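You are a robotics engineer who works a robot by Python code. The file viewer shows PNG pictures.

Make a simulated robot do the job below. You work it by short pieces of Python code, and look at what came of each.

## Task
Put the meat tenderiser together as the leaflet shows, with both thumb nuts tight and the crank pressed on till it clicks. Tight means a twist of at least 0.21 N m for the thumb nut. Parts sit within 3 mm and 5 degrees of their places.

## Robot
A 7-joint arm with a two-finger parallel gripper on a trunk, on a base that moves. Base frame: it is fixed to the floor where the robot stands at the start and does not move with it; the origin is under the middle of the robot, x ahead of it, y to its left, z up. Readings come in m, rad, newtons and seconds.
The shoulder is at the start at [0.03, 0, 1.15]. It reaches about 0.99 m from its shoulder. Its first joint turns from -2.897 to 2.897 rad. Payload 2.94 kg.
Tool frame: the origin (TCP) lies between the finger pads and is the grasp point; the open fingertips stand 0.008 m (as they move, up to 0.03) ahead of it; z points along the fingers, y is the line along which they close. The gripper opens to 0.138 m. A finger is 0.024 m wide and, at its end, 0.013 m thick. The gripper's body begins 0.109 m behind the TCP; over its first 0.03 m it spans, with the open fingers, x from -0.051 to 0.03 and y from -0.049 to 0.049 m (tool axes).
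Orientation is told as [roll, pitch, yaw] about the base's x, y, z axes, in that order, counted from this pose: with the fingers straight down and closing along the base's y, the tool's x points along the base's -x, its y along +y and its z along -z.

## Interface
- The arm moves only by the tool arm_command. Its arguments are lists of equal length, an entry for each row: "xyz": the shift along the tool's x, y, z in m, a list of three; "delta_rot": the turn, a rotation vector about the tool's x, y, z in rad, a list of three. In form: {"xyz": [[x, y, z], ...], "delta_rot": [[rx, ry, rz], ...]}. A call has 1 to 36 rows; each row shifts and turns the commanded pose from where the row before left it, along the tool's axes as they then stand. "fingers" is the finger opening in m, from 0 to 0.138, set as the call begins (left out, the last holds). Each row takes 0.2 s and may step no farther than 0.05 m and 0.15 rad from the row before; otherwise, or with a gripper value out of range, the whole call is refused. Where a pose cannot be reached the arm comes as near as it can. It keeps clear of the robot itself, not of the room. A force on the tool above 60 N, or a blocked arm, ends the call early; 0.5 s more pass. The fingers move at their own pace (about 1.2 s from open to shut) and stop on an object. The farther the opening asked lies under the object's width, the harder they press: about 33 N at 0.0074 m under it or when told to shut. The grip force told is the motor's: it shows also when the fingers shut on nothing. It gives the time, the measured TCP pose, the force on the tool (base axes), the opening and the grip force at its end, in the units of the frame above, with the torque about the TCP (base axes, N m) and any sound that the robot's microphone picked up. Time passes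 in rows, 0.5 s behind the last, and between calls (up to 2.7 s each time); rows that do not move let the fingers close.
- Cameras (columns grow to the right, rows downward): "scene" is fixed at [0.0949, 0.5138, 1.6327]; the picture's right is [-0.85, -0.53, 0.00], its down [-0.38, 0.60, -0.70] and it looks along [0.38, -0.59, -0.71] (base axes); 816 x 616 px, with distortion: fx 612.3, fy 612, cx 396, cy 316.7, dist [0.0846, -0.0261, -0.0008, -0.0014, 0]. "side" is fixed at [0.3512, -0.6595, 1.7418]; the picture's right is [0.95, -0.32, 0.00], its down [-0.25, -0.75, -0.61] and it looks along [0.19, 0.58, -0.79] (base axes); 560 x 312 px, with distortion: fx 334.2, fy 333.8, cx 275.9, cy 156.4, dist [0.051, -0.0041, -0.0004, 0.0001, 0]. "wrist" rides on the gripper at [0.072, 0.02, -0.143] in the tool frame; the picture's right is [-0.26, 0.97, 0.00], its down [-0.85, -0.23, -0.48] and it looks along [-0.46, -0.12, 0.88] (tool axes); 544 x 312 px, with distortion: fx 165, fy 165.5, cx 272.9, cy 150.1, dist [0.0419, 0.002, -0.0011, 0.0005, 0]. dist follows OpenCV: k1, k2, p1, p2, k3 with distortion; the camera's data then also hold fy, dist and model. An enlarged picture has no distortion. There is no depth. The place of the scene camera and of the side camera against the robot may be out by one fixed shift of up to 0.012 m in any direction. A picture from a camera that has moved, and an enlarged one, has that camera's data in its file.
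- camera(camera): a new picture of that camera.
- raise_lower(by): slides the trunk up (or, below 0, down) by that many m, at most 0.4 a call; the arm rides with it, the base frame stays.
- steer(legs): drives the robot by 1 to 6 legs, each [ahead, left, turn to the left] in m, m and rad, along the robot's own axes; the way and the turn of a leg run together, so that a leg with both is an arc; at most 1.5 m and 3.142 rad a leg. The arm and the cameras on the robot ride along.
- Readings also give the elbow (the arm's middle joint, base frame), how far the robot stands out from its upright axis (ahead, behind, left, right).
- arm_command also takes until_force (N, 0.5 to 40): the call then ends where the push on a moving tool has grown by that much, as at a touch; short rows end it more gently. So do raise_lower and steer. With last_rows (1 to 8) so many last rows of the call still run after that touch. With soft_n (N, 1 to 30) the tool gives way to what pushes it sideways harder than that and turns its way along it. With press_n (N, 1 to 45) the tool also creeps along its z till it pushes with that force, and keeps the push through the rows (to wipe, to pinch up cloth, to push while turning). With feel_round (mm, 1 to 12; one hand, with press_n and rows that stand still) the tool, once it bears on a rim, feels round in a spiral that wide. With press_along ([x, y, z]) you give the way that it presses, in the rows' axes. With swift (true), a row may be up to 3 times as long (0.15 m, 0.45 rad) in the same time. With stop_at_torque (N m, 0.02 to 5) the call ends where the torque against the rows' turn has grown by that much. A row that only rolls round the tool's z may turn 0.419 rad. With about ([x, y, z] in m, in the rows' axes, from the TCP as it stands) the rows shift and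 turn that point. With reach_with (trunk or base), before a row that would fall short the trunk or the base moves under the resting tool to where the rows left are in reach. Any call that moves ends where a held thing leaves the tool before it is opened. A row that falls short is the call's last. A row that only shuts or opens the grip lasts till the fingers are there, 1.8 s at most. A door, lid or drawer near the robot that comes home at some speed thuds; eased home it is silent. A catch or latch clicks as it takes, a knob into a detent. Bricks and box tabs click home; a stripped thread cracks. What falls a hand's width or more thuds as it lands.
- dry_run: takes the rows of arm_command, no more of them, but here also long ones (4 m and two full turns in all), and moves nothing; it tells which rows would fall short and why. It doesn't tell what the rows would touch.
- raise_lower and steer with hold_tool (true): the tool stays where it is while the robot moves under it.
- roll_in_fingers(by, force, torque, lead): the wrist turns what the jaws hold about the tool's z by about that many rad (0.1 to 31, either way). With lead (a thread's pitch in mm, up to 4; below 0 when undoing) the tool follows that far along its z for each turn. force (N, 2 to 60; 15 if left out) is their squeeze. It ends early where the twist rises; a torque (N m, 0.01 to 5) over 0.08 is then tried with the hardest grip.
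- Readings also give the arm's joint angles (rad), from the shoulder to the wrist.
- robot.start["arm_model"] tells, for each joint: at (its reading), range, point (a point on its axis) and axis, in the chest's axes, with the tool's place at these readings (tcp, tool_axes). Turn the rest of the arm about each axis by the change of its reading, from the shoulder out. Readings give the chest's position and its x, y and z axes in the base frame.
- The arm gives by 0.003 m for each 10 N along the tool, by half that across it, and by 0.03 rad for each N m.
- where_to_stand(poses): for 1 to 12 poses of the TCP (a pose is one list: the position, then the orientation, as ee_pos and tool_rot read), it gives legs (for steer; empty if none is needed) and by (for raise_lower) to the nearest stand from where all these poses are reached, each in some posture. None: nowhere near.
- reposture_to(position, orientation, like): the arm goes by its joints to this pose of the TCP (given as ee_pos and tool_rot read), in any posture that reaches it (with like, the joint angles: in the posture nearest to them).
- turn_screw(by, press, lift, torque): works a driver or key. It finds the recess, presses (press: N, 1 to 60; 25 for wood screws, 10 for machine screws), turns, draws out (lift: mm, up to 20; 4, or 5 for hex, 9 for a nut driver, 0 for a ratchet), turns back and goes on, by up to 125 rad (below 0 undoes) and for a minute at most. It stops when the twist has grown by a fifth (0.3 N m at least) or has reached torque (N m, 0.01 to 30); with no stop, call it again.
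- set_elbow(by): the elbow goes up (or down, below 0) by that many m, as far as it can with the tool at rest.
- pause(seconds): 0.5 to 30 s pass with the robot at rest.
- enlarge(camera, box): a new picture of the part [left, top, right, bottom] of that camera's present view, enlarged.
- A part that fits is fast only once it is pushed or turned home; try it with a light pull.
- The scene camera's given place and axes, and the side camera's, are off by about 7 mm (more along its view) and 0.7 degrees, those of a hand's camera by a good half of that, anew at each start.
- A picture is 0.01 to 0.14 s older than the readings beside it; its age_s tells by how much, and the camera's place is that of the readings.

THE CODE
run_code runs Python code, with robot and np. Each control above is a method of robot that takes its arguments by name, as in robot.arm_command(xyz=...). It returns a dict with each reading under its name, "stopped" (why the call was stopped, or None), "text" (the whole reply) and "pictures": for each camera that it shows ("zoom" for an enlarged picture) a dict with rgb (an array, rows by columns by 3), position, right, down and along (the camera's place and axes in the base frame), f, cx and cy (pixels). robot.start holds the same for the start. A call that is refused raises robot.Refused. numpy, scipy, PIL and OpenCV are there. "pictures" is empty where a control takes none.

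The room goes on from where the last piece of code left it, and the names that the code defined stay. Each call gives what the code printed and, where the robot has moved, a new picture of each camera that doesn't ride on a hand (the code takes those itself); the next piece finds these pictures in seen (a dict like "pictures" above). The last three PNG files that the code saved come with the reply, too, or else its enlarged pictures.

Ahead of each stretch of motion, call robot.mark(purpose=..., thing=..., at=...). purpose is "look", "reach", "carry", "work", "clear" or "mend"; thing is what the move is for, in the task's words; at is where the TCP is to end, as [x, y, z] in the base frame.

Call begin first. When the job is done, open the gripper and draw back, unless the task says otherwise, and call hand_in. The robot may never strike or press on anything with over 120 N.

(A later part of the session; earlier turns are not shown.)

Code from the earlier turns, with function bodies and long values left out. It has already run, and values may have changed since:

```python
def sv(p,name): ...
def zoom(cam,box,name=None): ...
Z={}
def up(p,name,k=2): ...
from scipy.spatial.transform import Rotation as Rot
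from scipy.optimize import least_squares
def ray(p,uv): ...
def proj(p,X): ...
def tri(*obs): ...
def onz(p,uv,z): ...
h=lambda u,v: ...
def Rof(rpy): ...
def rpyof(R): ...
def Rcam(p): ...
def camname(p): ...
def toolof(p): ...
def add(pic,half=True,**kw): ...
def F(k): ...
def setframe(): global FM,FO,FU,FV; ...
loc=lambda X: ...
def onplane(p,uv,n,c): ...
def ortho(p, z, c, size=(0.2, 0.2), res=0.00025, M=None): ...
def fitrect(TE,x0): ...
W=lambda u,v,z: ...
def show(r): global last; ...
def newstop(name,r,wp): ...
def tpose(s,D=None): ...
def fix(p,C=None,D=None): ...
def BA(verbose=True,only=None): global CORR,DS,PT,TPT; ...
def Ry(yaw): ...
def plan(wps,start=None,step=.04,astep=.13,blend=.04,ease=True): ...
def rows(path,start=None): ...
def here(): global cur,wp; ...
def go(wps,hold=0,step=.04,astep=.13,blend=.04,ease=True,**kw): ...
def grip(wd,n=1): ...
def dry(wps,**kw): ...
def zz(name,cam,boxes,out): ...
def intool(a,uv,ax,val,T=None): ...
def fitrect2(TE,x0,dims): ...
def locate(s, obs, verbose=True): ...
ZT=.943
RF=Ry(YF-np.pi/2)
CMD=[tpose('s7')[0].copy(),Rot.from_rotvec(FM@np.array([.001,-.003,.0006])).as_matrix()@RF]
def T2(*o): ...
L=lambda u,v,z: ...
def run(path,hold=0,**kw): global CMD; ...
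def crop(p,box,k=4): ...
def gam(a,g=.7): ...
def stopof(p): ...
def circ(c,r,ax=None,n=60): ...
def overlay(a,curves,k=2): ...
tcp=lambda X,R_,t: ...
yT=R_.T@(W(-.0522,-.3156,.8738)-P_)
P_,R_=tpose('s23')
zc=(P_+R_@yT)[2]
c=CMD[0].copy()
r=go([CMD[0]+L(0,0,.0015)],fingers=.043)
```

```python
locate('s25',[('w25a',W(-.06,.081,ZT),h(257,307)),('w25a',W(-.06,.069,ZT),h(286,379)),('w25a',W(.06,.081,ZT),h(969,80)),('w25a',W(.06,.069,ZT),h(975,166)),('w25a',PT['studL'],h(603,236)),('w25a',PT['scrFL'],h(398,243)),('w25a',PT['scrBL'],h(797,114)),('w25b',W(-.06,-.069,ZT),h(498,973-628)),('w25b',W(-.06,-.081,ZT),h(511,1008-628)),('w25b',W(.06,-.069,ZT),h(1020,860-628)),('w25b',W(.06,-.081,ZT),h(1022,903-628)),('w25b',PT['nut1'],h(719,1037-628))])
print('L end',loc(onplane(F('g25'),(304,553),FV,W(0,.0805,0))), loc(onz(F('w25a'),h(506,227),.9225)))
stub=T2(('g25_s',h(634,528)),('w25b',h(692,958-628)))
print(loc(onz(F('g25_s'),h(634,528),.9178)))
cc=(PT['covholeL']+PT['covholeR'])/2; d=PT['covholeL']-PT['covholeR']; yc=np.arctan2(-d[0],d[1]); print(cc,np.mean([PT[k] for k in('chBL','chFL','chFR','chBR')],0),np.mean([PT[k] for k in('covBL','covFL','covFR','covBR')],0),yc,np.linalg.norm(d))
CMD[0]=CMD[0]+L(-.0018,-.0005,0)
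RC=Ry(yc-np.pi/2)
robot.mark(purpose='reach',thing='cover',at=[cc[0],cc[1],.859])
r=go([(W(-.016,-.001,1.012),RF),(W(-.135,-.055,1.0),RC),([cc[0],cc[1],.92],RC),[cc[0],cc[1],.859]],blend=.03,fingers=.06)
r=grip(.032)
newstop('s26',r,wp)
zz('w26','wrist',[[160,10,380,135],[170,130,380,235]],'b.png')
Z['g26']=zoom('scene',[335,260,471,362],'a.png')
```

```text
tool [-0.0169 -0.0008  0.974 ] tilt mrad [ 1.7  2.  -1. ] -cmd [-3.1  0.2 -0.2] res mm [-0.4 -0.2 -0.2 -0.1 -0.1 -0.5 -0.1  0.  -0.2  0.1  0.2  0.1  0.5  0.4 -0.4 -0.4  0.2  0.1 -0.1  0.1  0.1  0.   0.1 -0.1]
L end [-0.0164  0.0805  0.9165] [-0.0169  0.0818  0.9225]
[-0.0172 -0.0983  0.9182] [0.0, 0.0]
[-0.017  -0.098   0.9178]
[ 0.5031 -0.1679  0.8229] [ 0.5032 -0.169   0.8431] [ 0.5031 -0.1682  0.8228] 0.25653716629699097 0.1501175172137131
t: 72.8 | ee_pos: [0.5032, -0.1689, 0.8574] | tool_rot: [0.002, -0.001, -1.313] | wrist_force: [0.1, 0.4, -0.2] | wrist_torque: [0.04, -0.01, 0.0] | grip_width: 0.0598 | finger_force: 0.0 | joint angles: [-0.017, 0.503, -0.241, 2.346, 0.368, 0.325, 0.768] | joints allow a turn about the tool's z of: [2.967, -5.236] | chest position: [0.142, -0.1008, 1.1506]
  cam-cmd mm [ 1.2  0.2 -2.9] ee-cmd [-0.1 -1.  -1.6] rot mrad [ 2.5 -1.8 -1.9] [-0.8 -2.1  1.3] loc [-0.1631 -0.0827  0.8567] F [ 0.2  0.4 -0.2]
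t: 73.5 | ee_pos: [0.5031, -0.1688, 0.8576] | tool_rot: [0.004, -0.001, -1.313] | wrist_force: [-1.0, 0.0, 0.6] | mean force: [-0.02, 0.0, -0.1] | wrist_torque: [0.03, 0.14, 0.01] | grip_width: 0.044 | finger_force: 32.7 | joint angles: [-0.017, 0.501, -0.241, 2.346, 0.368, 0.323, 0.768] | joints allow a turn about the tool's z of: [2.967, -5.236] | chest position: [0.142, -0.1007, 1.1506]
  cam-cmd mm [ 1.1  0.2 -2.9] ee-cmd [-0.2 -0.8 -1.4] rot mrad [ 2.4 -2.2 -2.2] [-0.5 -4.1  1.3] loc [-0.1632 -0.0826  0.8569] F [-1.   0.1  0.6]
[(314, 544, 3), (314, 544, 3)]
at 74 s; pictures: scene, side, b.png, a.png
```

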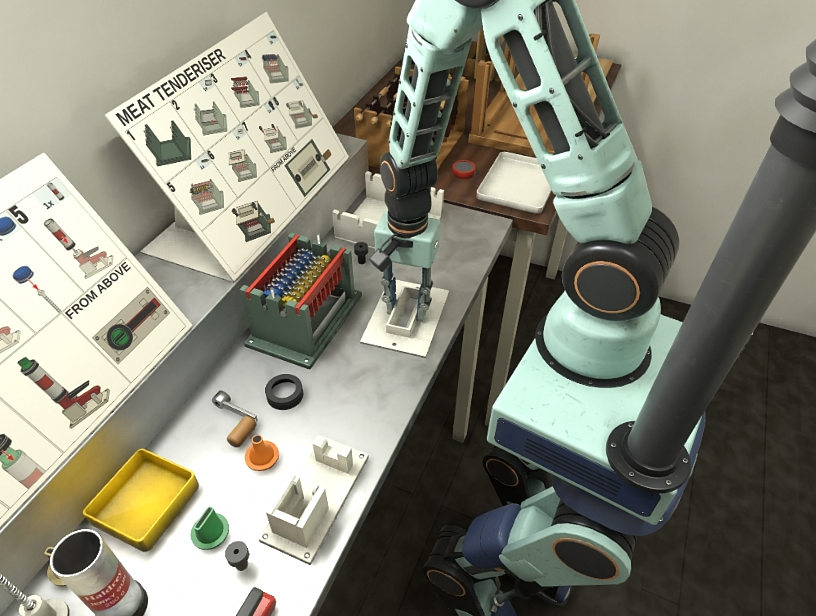

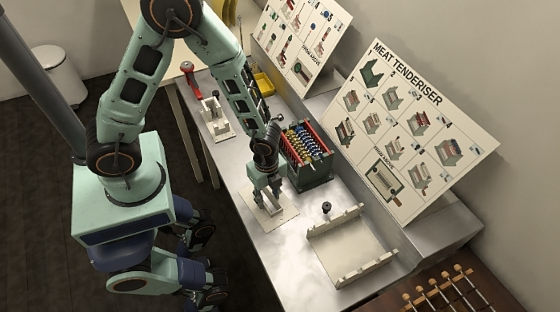

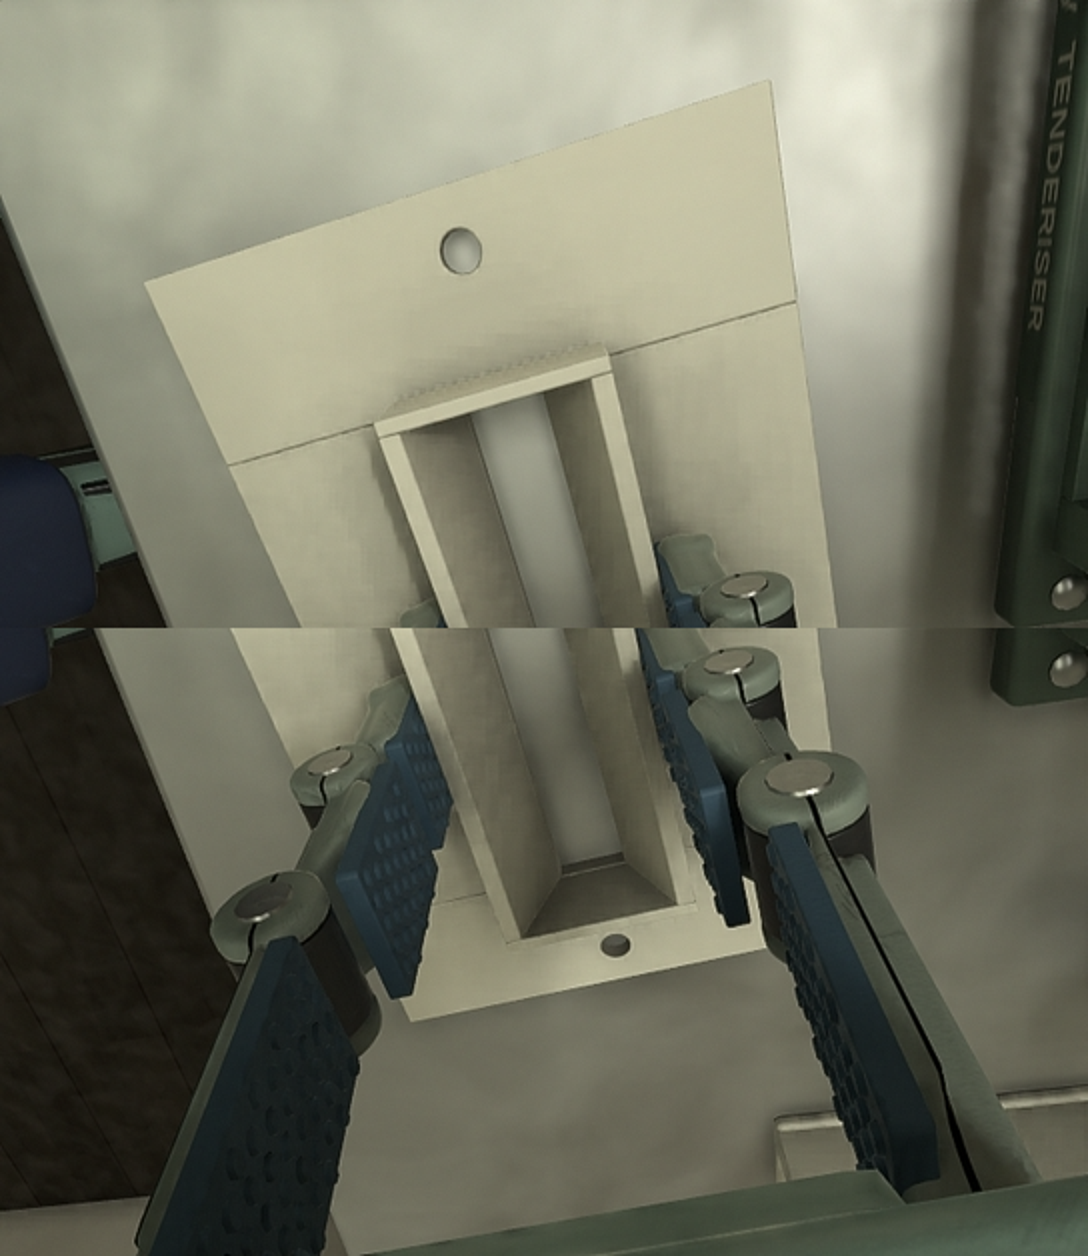

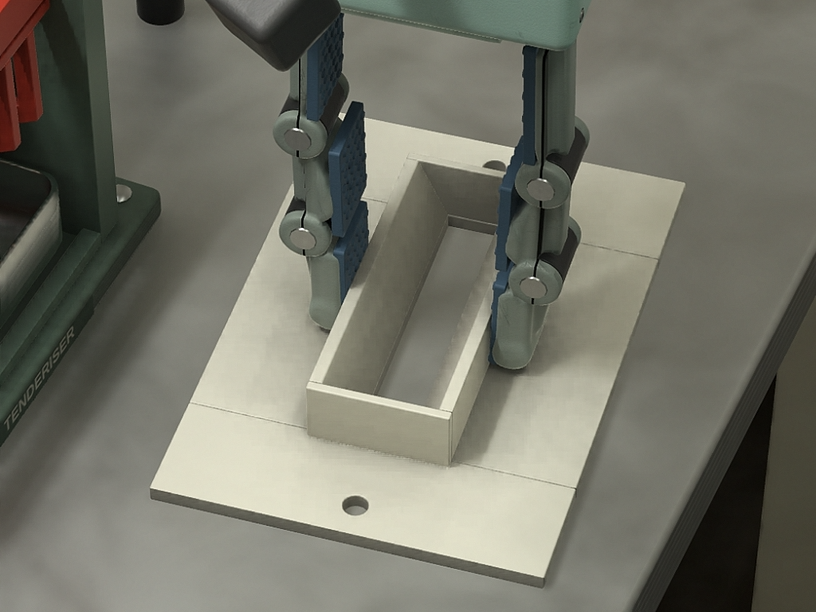

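```python
P_,R_=tpose('s26')
def fitheld(obs,x0,T):
    P_,R_=T
    def res(x):
        Ro=Rot.from_rotvec(x[3:]).as_matrix(); o=[x[3:]/.01*.3]
        for a,m,uv in obs:
            p=F(a); X=P_+R_@(x[:3]+Ro@np.array(m)); o.append((proj(p,X)[0]-uv)*((X-p['position'])@p['along'])/p['f']*1000)
        return np.concatenate(o)
    s=least_squares(res,x0,x_scale=1e-3); print('held',s.x,np.round(s.fun[3:],1)); return s.x
cv=fitheld([('w26a',(.075,0,0),h(461,251)),('w26b',(-.075,0,0),h(615,945-628)),('w26a',(.0857,-.06,0),h(143,284)),('w26a',(.0857,.06,0),h(770,80)),('w26b',(-.0857,-.06,0),h(411,1022-628))],np.array([0,0,.034,0,0,0.]),(P_,R_))
print('hole dia',np.linalg.norm(onz(F('w26a'),h(440,251),.823)-onz(F('w26a'),h(483,251),.823)))
cT=cv[:3].copy()
robot.mark(purpose='carry',thing='cover',at=tcp(W(0,0,.947),RF,cT).tolist())
r=go([(CMD[0]+L(0,0,.162),RC),(tcp(W(0,0,.987),RF,cT),RF),tcp(W(0,0,.973),RF,cT)],blend=.03,step=.032)
newstop('s27',r,wp)
zz('w27','wrist',[[160,10,380,135],[225,50,285,85]],'b.png')
Z['g27']=zoom('scene',[225,212,368,320],'a.png')
Z['g27_s']=zoom('side',[260,110,355,175]); up(Z['g27_s'],'c.png')
```

```text
held [ 0.0004 -0.0005  0.0341  0.0061 -0.0018 -0.002 ] [-0.1  0.   0.3  0.1  0.   0.   0.   0.  -0.2 -0.1]
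hole dia 0.00802329333152296
t: 76.7 | ee_pos: [0.6519, -0.0641, 1.0049] | tool_rot: [-0.003, -0.002, -1.427] | wrist_force: [-0.5, -0.3, -1.0] | wrist_torque: [0.0, -0.02, -0.01] | grip_width: 0.044 | finger_force: 33.0 | joint angles: [-0.346, 0.457, -0.34, 1.785, 0.183, 0.932, 1.356] | joints allow a turn about the tool's z of: [2.269, -5.411] | chest position: [0.1422, -0.1008, 1.1506]
  cam-cmd mm [ 0.   2.3 -2.4] ee-cmd [-2.7  0.9 -2.2] rot mrad [1.1 0.8 4. ] [-2.   3.   8.2] loc [-0.0009  0.0012  1.0048] F [-0.5 -0.2 -1. ]
[(314, 544, 3), (314, 544, 3)]
at 77 s; pictures: scene, side, b.png, a.png, c.png
```

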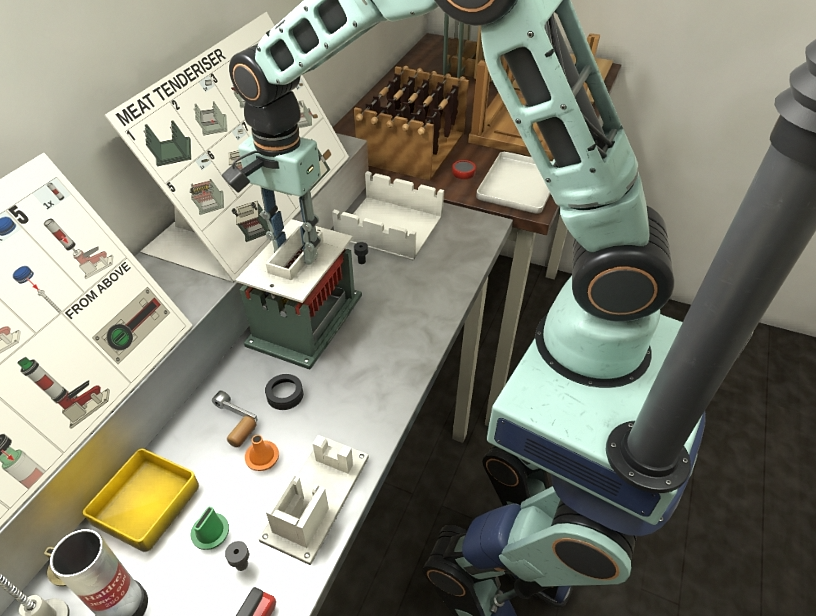

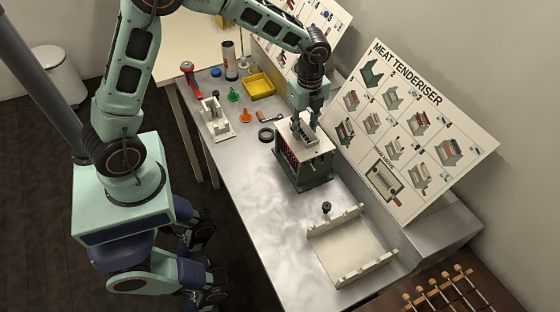

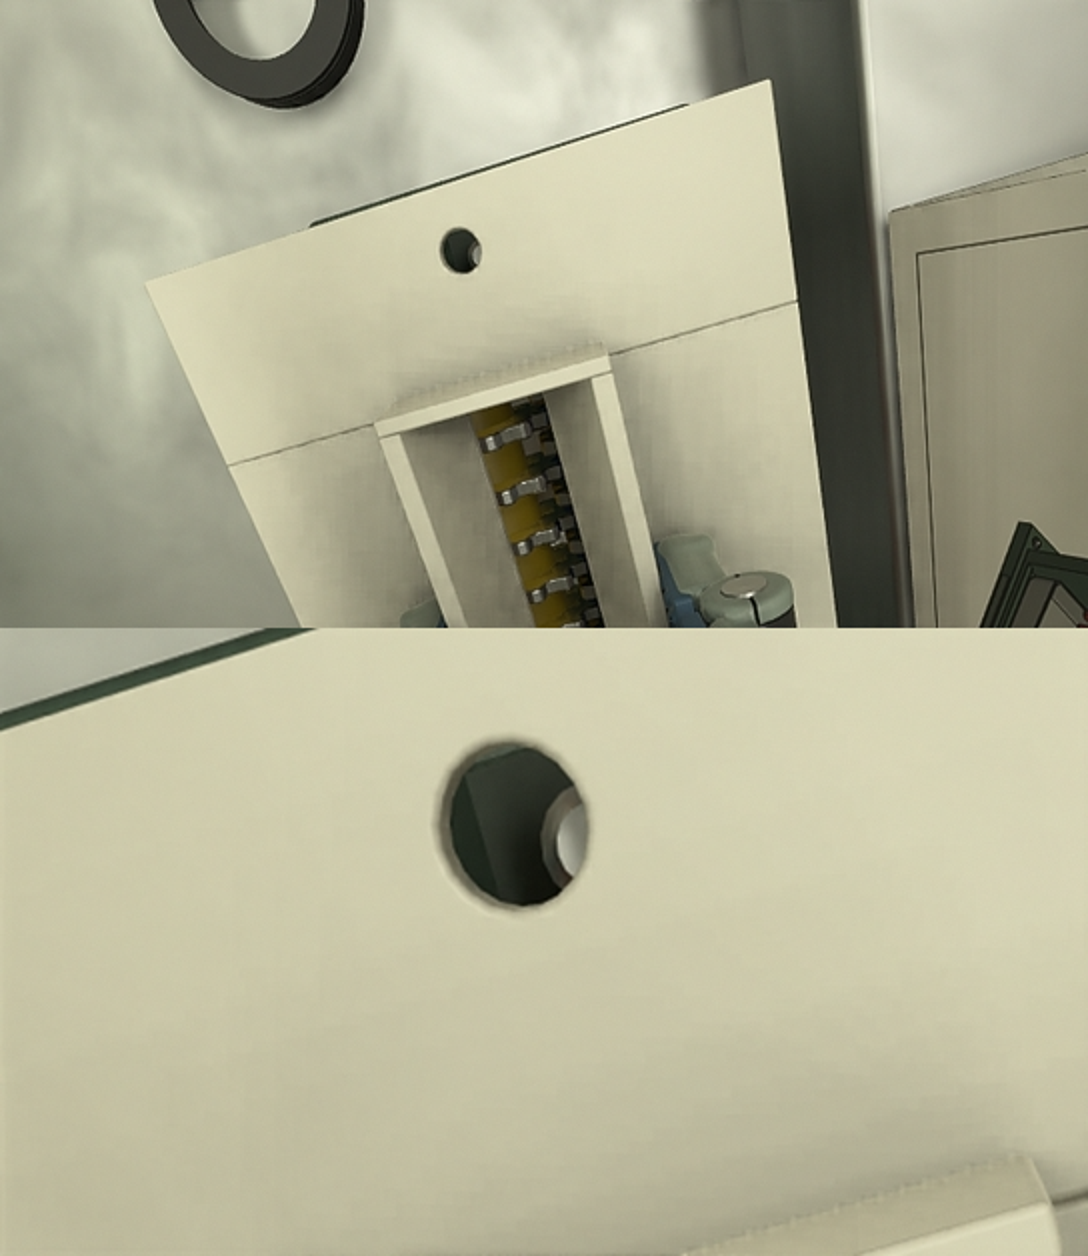

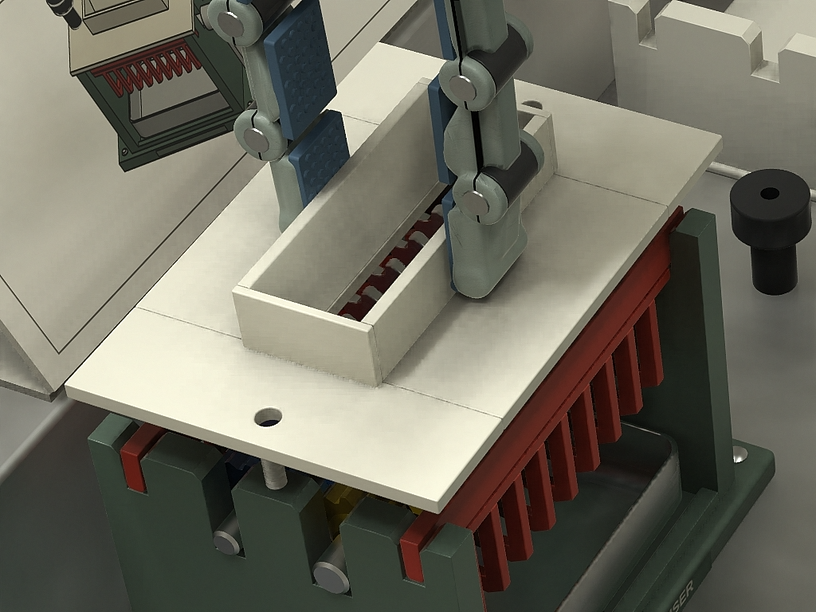

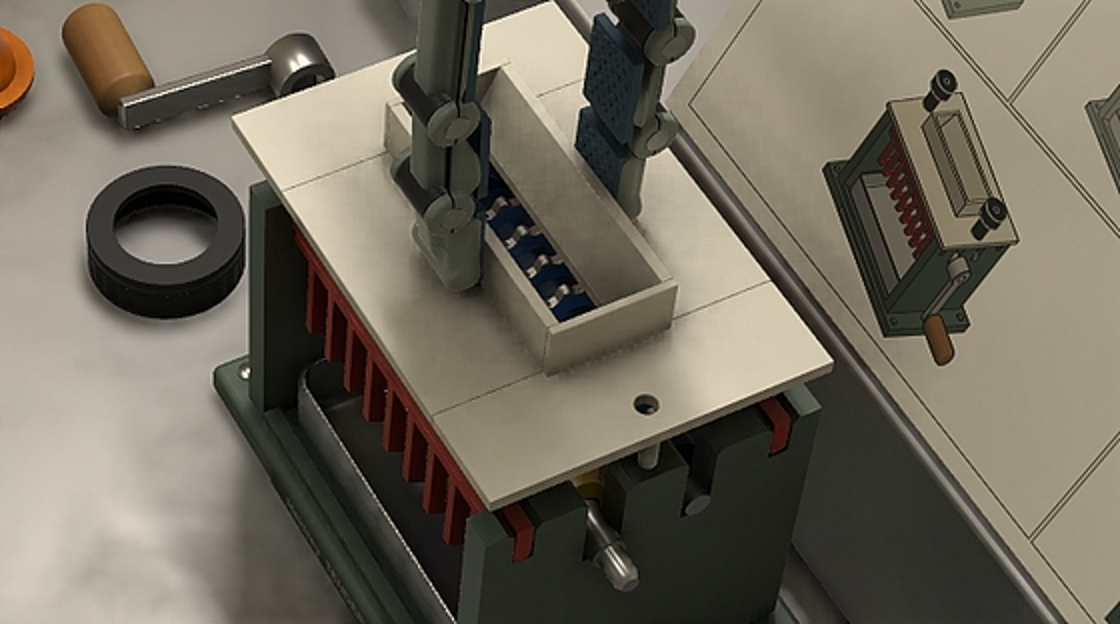

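```python
q=[T2(('g27',(439,503)),('g27_s',h(231,117))),T2(('g27',(722,135)),('g27_s',h(491,503))),T2(('g27',(380,42)),('g27_s',h(833,363))),T2(('g27',(65,385)),('g27_s',h(551,1)))]
print('centre',loc(np.mean(q,0)),'yaw',np.arctan2(-(loc(q[0])+loc(q[3])-loc(q[1])-loc(q[2]))[0],.343))
zc=np.mean(q,0)[2]
print('holes',loc(onz(F('g27'),(268,417),zc)),loc(onz(F('g27_s'),h(647,404),zc)))
a=onz(F('w27b'),h(512,824-628),zc); b=onz(F('w27b'),h(598,846-628),.963); print('wrist hole',loc(a),'stud',loc(b),'diff',(b-a)@FM)
```

```text
[-0.0633  0.0871  0.9715] [0.2, 0.2]
[-0.062  -0.0851  0.9716] [0.2, 0.2]
[ 0.0571 -0.0845  0.9709] [0.0, 0.0]
[0.0562 0.0879 0.971 ] [0.2, 0.2]
centre [-0.003   0.0014  0.9712] yaw 0.00651558192909992
holes [-0.0029  0.0764  0.9712] [-0.002  -0.0734  0.9712]
wrist hole [-0.0003  0.0774  0.9712] stud [0.003  0.0753 0.963 ] diff [ 0.0033 -0.0021 -0.0082]
at 77 s; pictures: none, as the robot has not moved
```

```python
c=CMD[0].copy(); R2=Rot.from_rotvec(L(0,-.002,-.004)).as_matrix()@CMD[1]
r=go([(c+L(.0027,-.0006,-.001),R2),c+L(.0027,-.0006,-.0245)],step=.003,blend=.001,ease=False,until_force=7)
newstop('s28',r,wp)
zz('w28','wrist',[[160,10,380,135],[225,50,285,85]],'b.png')
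Z['g28']=zoom('scene',[225,212,368,320],'a.png')
Z['g28_s']=zoom('side',[260,110,355,175]); up(Z['g28_s'],'c.png')
```

```text
t: 79.3 | ee_pos: [0.6566, -0.0645, 0.9819] | tool_rot: [0.003, -0.001, -1.435] | wrist_force: [-2.7, -2.0, -0.7] | wrist_torque: [-0.02, 0.01, -0.02] | grip_width: 0.044 | finger_force: 33.0 | joint angles: [-0.333, 0.501, -0.332, 1.794, 0.204, 0.88, 1.344] | joints allow a turn about the tool's z of: [2.269, -5.411] | chest position: [0.1406, -0.1004, 1.1502] | stopped in row 9: the force on the tool changed by as much as was asked; the commanded pose now lies on the row's line, as far along as the tool got
  cam-cmd mm [-0.4  0.2 -1.2] ee-cmd [-0.8  0.5 -0.7] rot mrad [0.9 1.2 2.1] [-1.  -1.   4.2] loc [ 0.0026 -0.0007  0.9817] F [-2.9 -1.6 -0.7]
  CMD now [ 0.0032 -0.001   0.9817]
[(314, 544, 3), (314, 544, 3)]
at 80 s; pictures: scene, side, b.png, a.png, c.png
```

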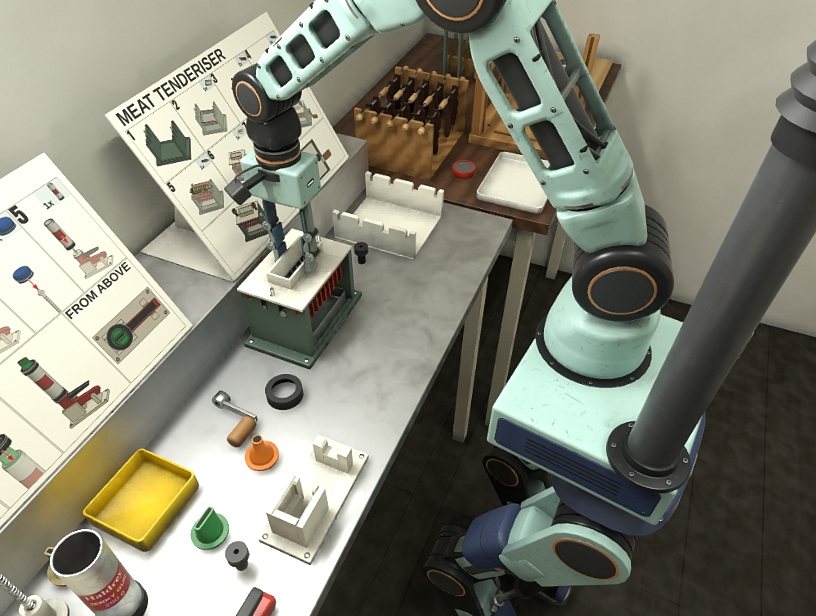

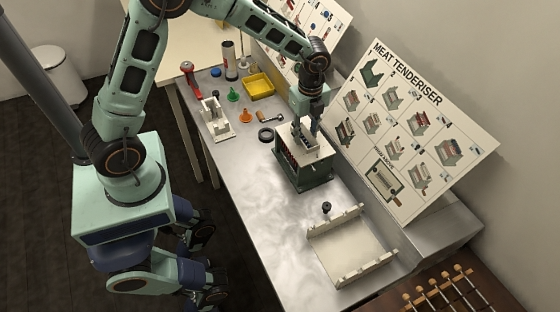

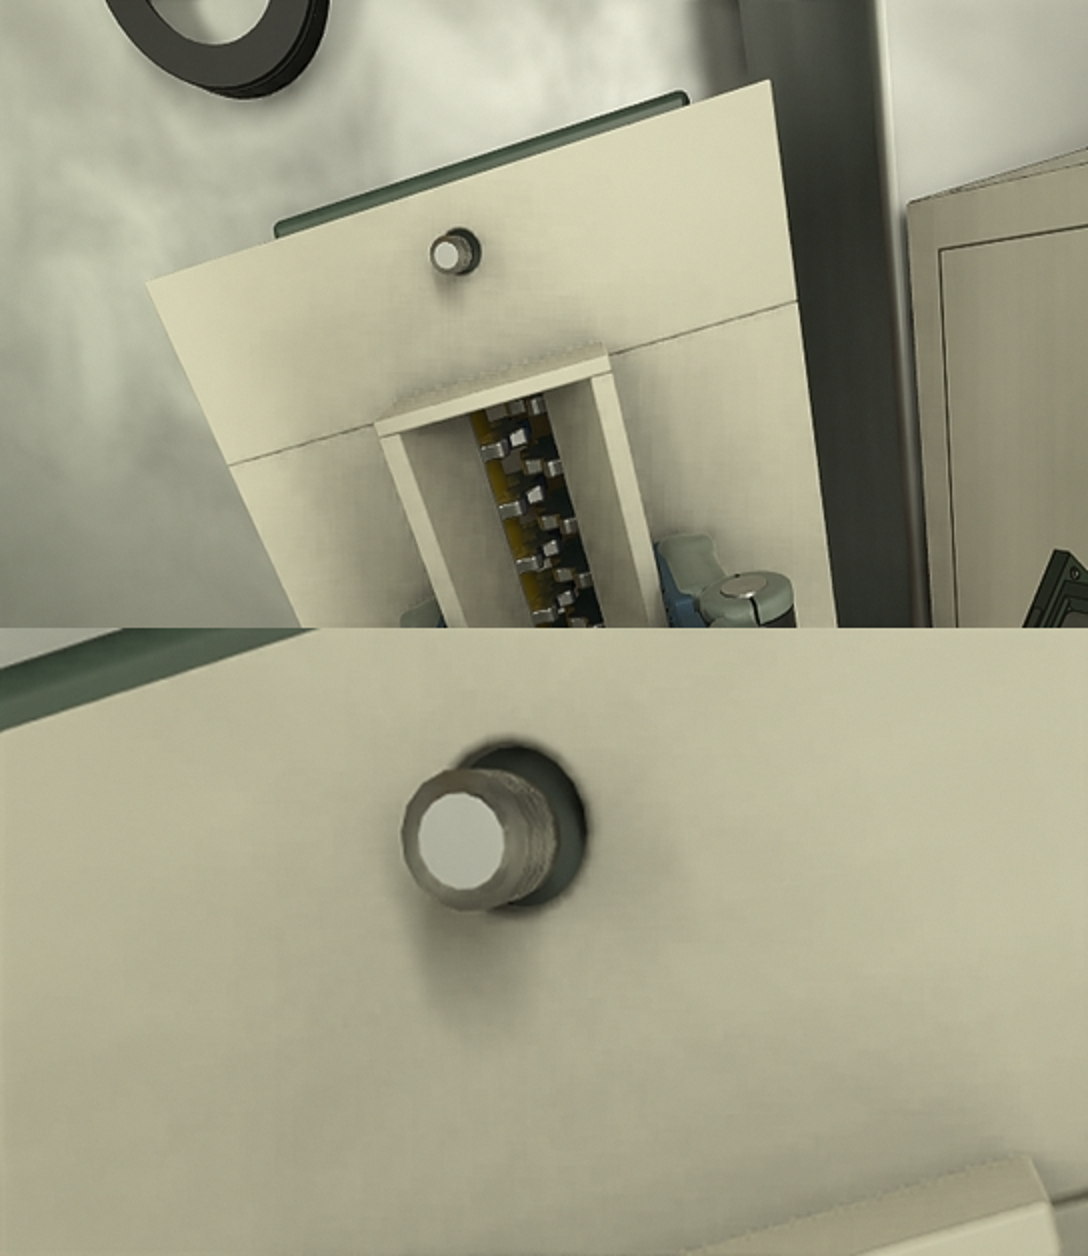

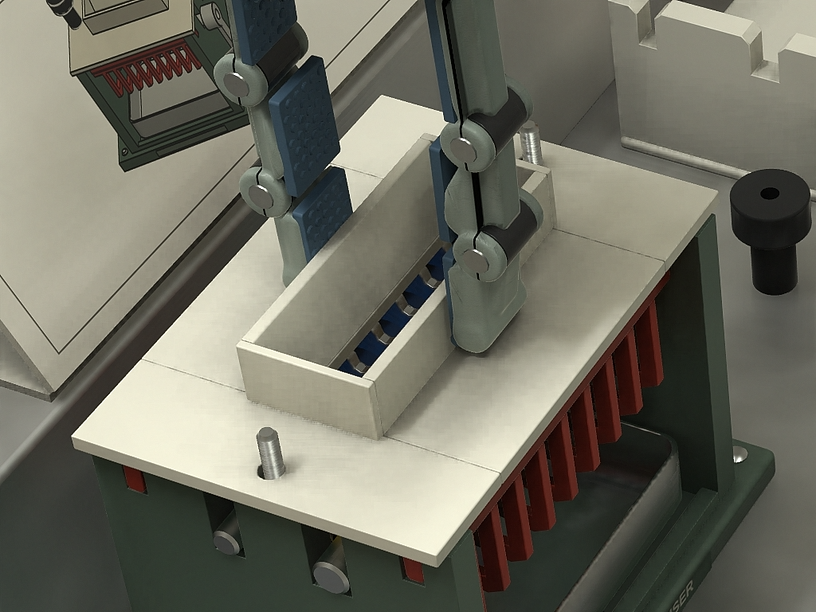

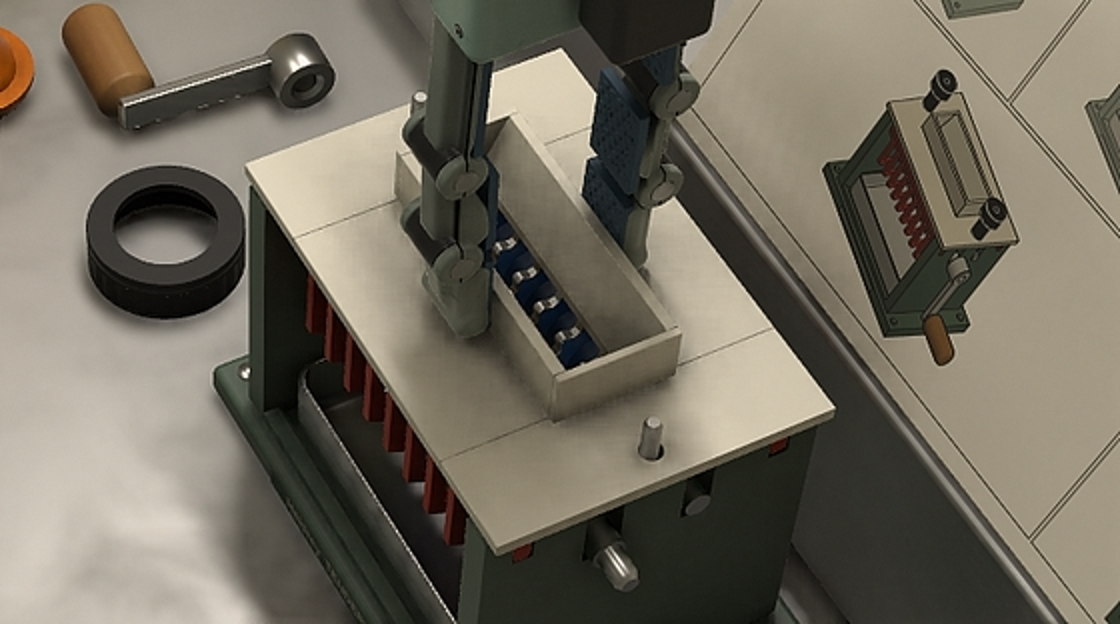

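```python
n1=PT['nut1']; p=F('fR'); n=np.cross(p['right'],[0,0,1]); n/=np.linalg.norm(n)
print('head dia',np.linalg.norm(onz(p,(591,146),n1[2])-onz(p,(676,146),n1[2])))
vd=(n1-p['position']);vd[2]=0;vd/=np.linalg.norm(vd)
print('head bottom',onplane(p,(636,202),vd,n1-vd*.013),'foot',onplane(p,(639,252),vd,n1-vd*.007),'stem dia',np.linalg.norm(onplane(p,(615,230),vd,n1)-onplane(p,(662,230),vd,n1)))
robot.mark(purpose='clear',thing='cover',at=(CMD[0]+[0,0,.04]).tolist())
r=go([CMD[0]+L(-.0005,0,-.0003)],fingers=.054)
CMD[0]=CMD[0]+L(-.0007,0,0); CMD[1]=Rot.from_rotvec(L(0,-.001,0)).as_matrix()@RF
robot.mark(purpose='reach',thing='thumb nut',at=[n1[0],n1[1],.875])
r=go([(W(.002,-.001,1.025),RF),[n1[0],n1[1],1.015],[n1[0],n1[1],.8755]],blend=.03)
newstop('s29',r,wp)
zz('w29','wrist',[[210,105,330,175],[160,0,380,125]],'b.png')
Z['g29']=zoom('scene',[295,190,431,292],'a.png')
```

```text
head dia 0.027873892052967197
head bottom [ 0.6513 -0.2432  0.8447] foot [ 0.6549 -0.2481  0.8179] stem dia 0.015739902660222484
t: 80.8 | ee_pos: [0.6569, -0.0656, 0.983] | tool_rot: [0.003, -0.001, -1.435] | wrist_force: [0.2, -0.6, 0.0] | wrist_torque: [0.01, -0.01, -0.03] | grip_width: 0.054 | finger_force: 0.0 | joint angles: [-0.332, 0.503, -0.33, 1.792, 0.204, 0.878, 1.342] | joints allow a turn about the tool's z of: [2.269, -5.411] | chest position: [0.1409, -0.1002, 1.1502]
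  cam-cmd mm [1.5 0.6 0.6] ee-cmd [-0.1 -0.6  1.6] rot mrad [1.6 0.  2.4] [-1.  -1.   4.2] loc [ 0.0034 -0.001   0.9825] F [ 0.1 -0.6  0. ]
t: 83.7 | ee_pos: [0.6576, -0.2542, 0.8752] | tool_rot: [0.002, -0.001, -1.435] | wrist_force: [0.3, 0.3, 0.2] | wrist_torque: [0.02, -0.02, -0.03] | grip_width: 0.054 | finger_force: 0.1 | joint angles: [0.073, 0.749, -0.311, 1.737, 0.328, 0.707, 0.876] | joints allow a turn about the tool's z of: [2.618, -4.887] | chest position: [0.1408, -0.1002, 1.1502]
  cam-cmd mm [-0.1 -0.8 -1.1] ee-cmd [-1.3 -0.2 -0.3] rot mrad [ 2.4 -1.1 -0.4] [-1.  -2.   0.2] loc [-0.0216 -0.1889  0.8748] F [0.3 0.3 0.2]
[(314, 544, 3), (314, 544, 3)]
at 84 s; pictures: scene, side, b.png, a.png
```

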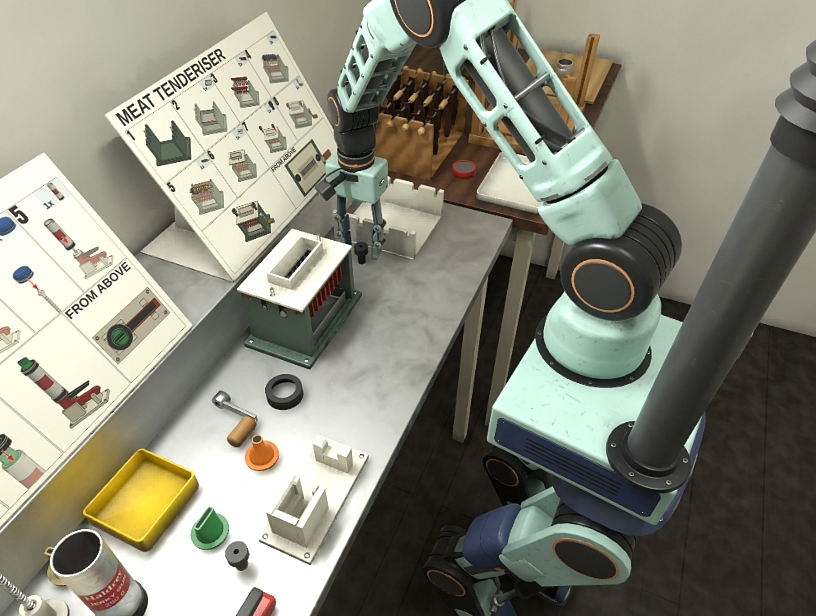

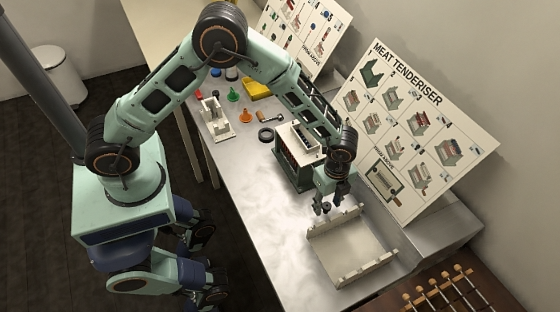

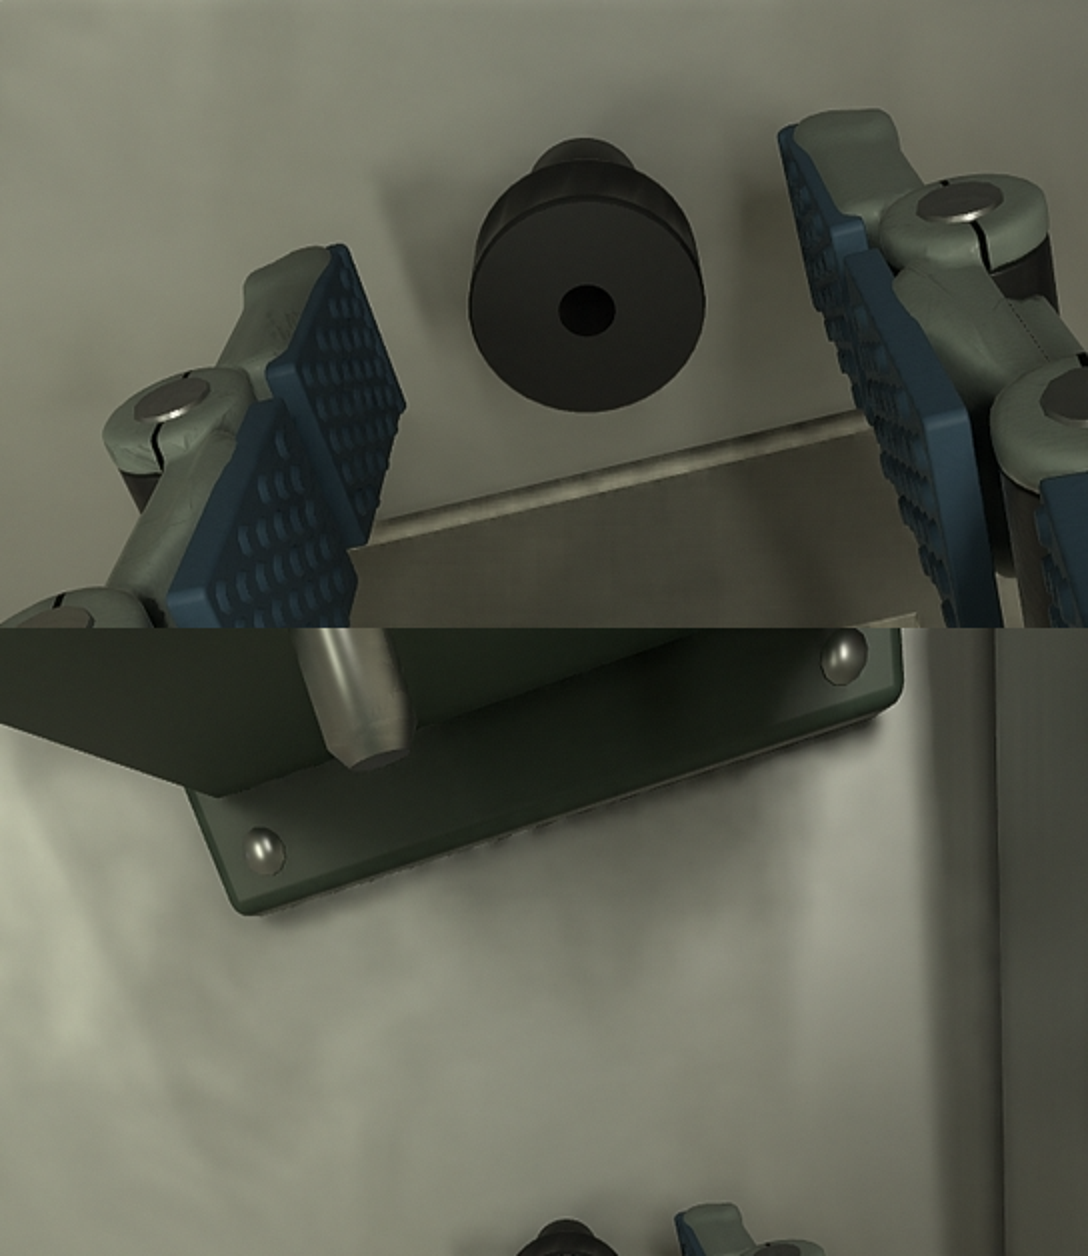

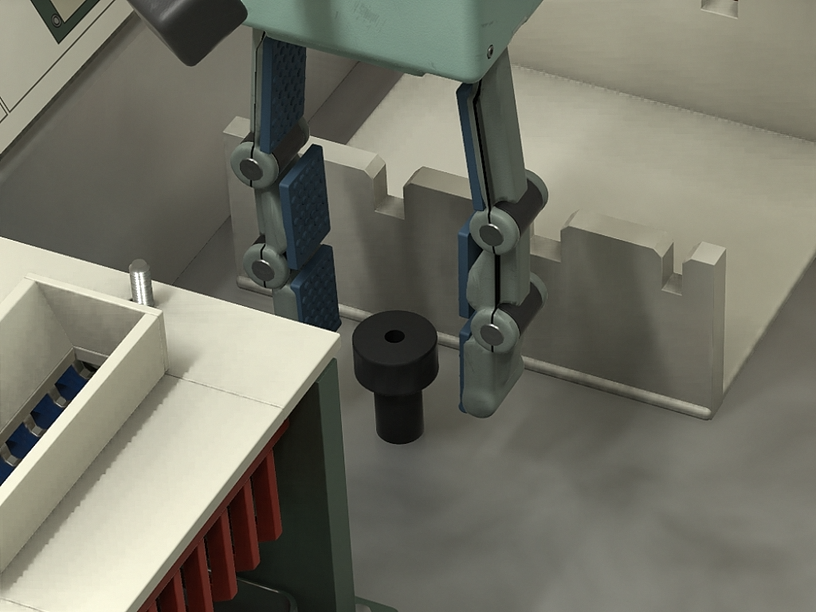

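```python
locate('s29',[('w29a',PT['nut1'],h(587,310)),('w29b',PT['scrFR'],h(264,851-628)),('w29b',PT['scrBR'],h(844,657-628))])
P_,R_=tpose('s29'); nT=R_.T@(onz(F('w29a'),h(587,310),n1[2])-P_); print(nT)
print('stub',loc(onz(F('w29b'),h(374,761-628),.918)),[loc(onz(F('w29b'),h(u,v-628),.918)) for u,v in[(322,725),(410,700)]])
if abs(nT[0])<.0013:
    r=grip(.016)
    newstop('s30',r,wp); zz('w30','wrist',[[210,105,330,175]],'b.png'); Z['g30']=zoom('scene',[295,190,431,292],'a.png')
```

```text
tool [-0.0211 -0.189   0.875 ] tilt mrad [ 0.8 -1.8 -0.1] -cmd [-0.1 -0.6 -0.5] res mm [-0.1 -0.1  0.   0.2  0.2 -0.1]
[0.0005 0.0002 0.0168]
stub [-0.0174 -0.0991  0.918 ] [array([-0.0212, -0.0952,  0.918 ]), array([-0.0124, -0.0956,  0.918 ])]
t: 84.5 | ee_pos: [0.6576, -0.2542, 0.8754] | tool_rot: [0.003, -0.001, -1.435] | wrist_force: [-0.4, 0.2, -0.6] | mean force: [-0.14, 0.02, 0.04] | wrist_torque: [0.02, 0.0, 0.01] | grip_width: 0.0272 | finger_force: 32.7 | joint angles: [0.073, 0.749, -0.311, 1.738, 0.328, 0.705, 0.876] | joints allow a turn about the tool's z of: [2.618, -4.887] | chest position: [0.1409, -0.1002, 1.1502]
  cam-cmd mm [-0.1 -0.8 -1. ] ee-cmd [-1.3 -0.2 -0.1] rot mrad [ 2.3 -1.2 -0.4] [-1.  -3.   0.2] loc [-0.0216 -0.1889  0.875 ] F [-0.4  0.3 -0.6]
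[(314, 544, 3)]
at 85 s; pictures: scene, side, b.png, a.png
```

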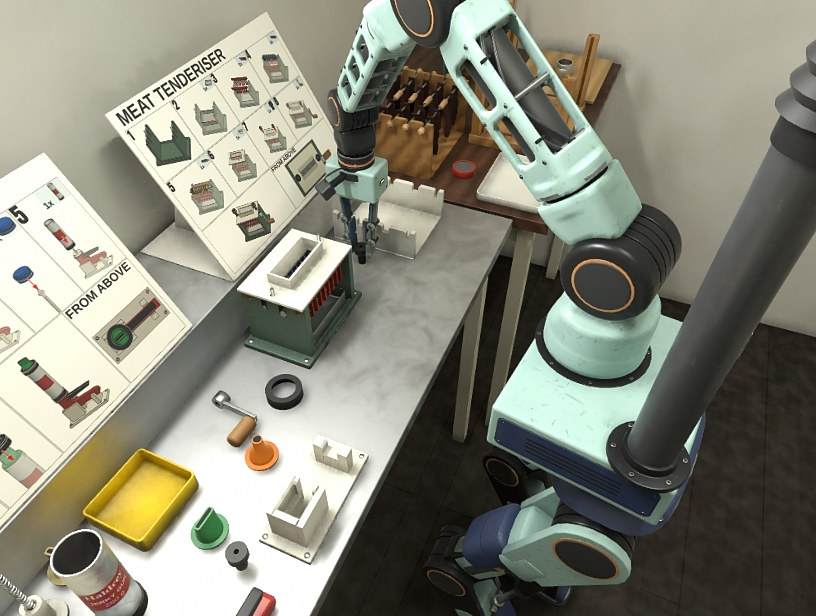

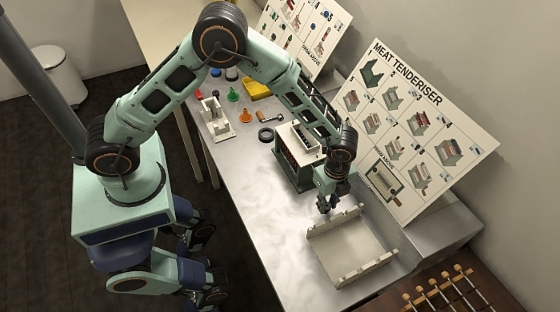

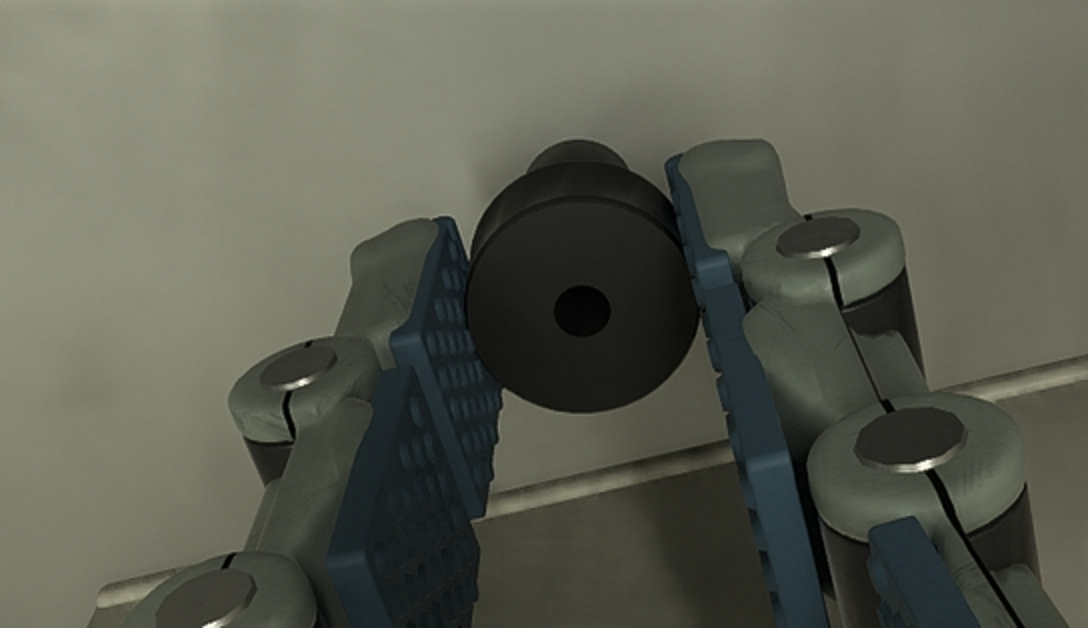

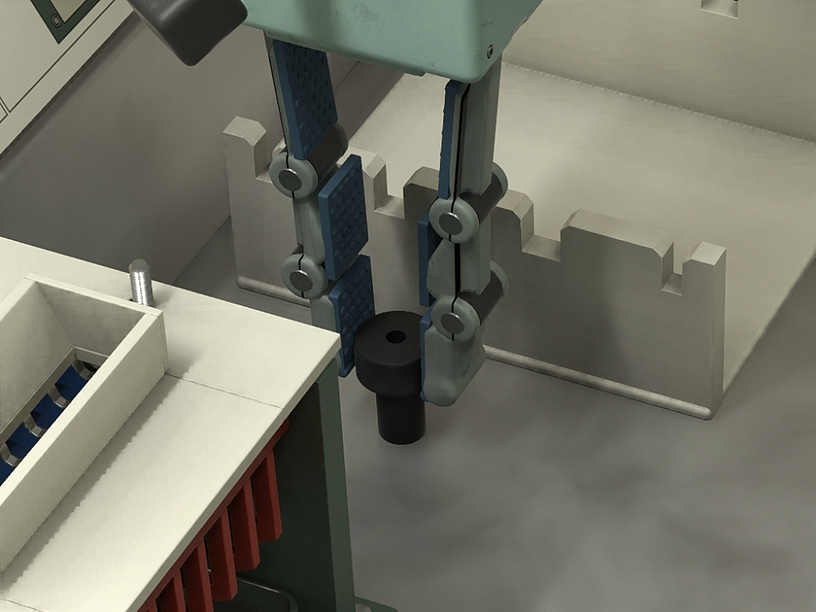

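```python
nT=np.array([.0005,-.0002,.057]); sR=PT['studR']; sL=PT['studL']
robot.mark(purpose='carry',thing='thumb nut',at=tcp(sR,RF,nT).tolist())
r=go([[n1[0],n1[1]+.02,1.04],tcp(sR+[0,0,.02],RF,nT),tcp(sR+[0,0,.005],RF,nT)],blend=.03,step=.032)
newstop('s31',r,wp)
zz('w31','wrist',[[210,105,330,175],[160,0,380,125]],'b.png')
Z['g31']=zoom('scene',[250,185,386,287],'a.png')
Z['g31_s']=zoom('side',[275,120,368,172]); up(Z['g31_s'],'c.png')
```

```text
t: 87.2 | ee_pos: [0.6643, -0.138, 1.0259] | tool_rot: [0.003, -0.001, -1.437] | wrist_force: [0.1, 0.0, 0.1] | wrist_torque: [0.01, 0.04, 0.0] | grip_width: 0.0272 | finger_force: 33.0 | joint angles: [-0.208, 0.457, -0.367, 1.719, 0.19, 0.998, 1.206] | joints allow a turn about the tool's z of: [2.443, -5.236] | chest position: [0.1408, -0.1003, 1.1502]
  cam-cmd mm [0.4 0.5 0.5] ee-cmd [-0.1  0.9  0.9] rot mrad [ 2.3 -1.4 -2.6] [-1.  -3.  -1.8] loc [ 0.0003 -0.0746  1.0257] F [ 0.1 -0.   0.1]
[(314, 544, 3), (314, 544, 3)]
at 88 s; pictures: scene, side, b.png, a.png, c.png
```

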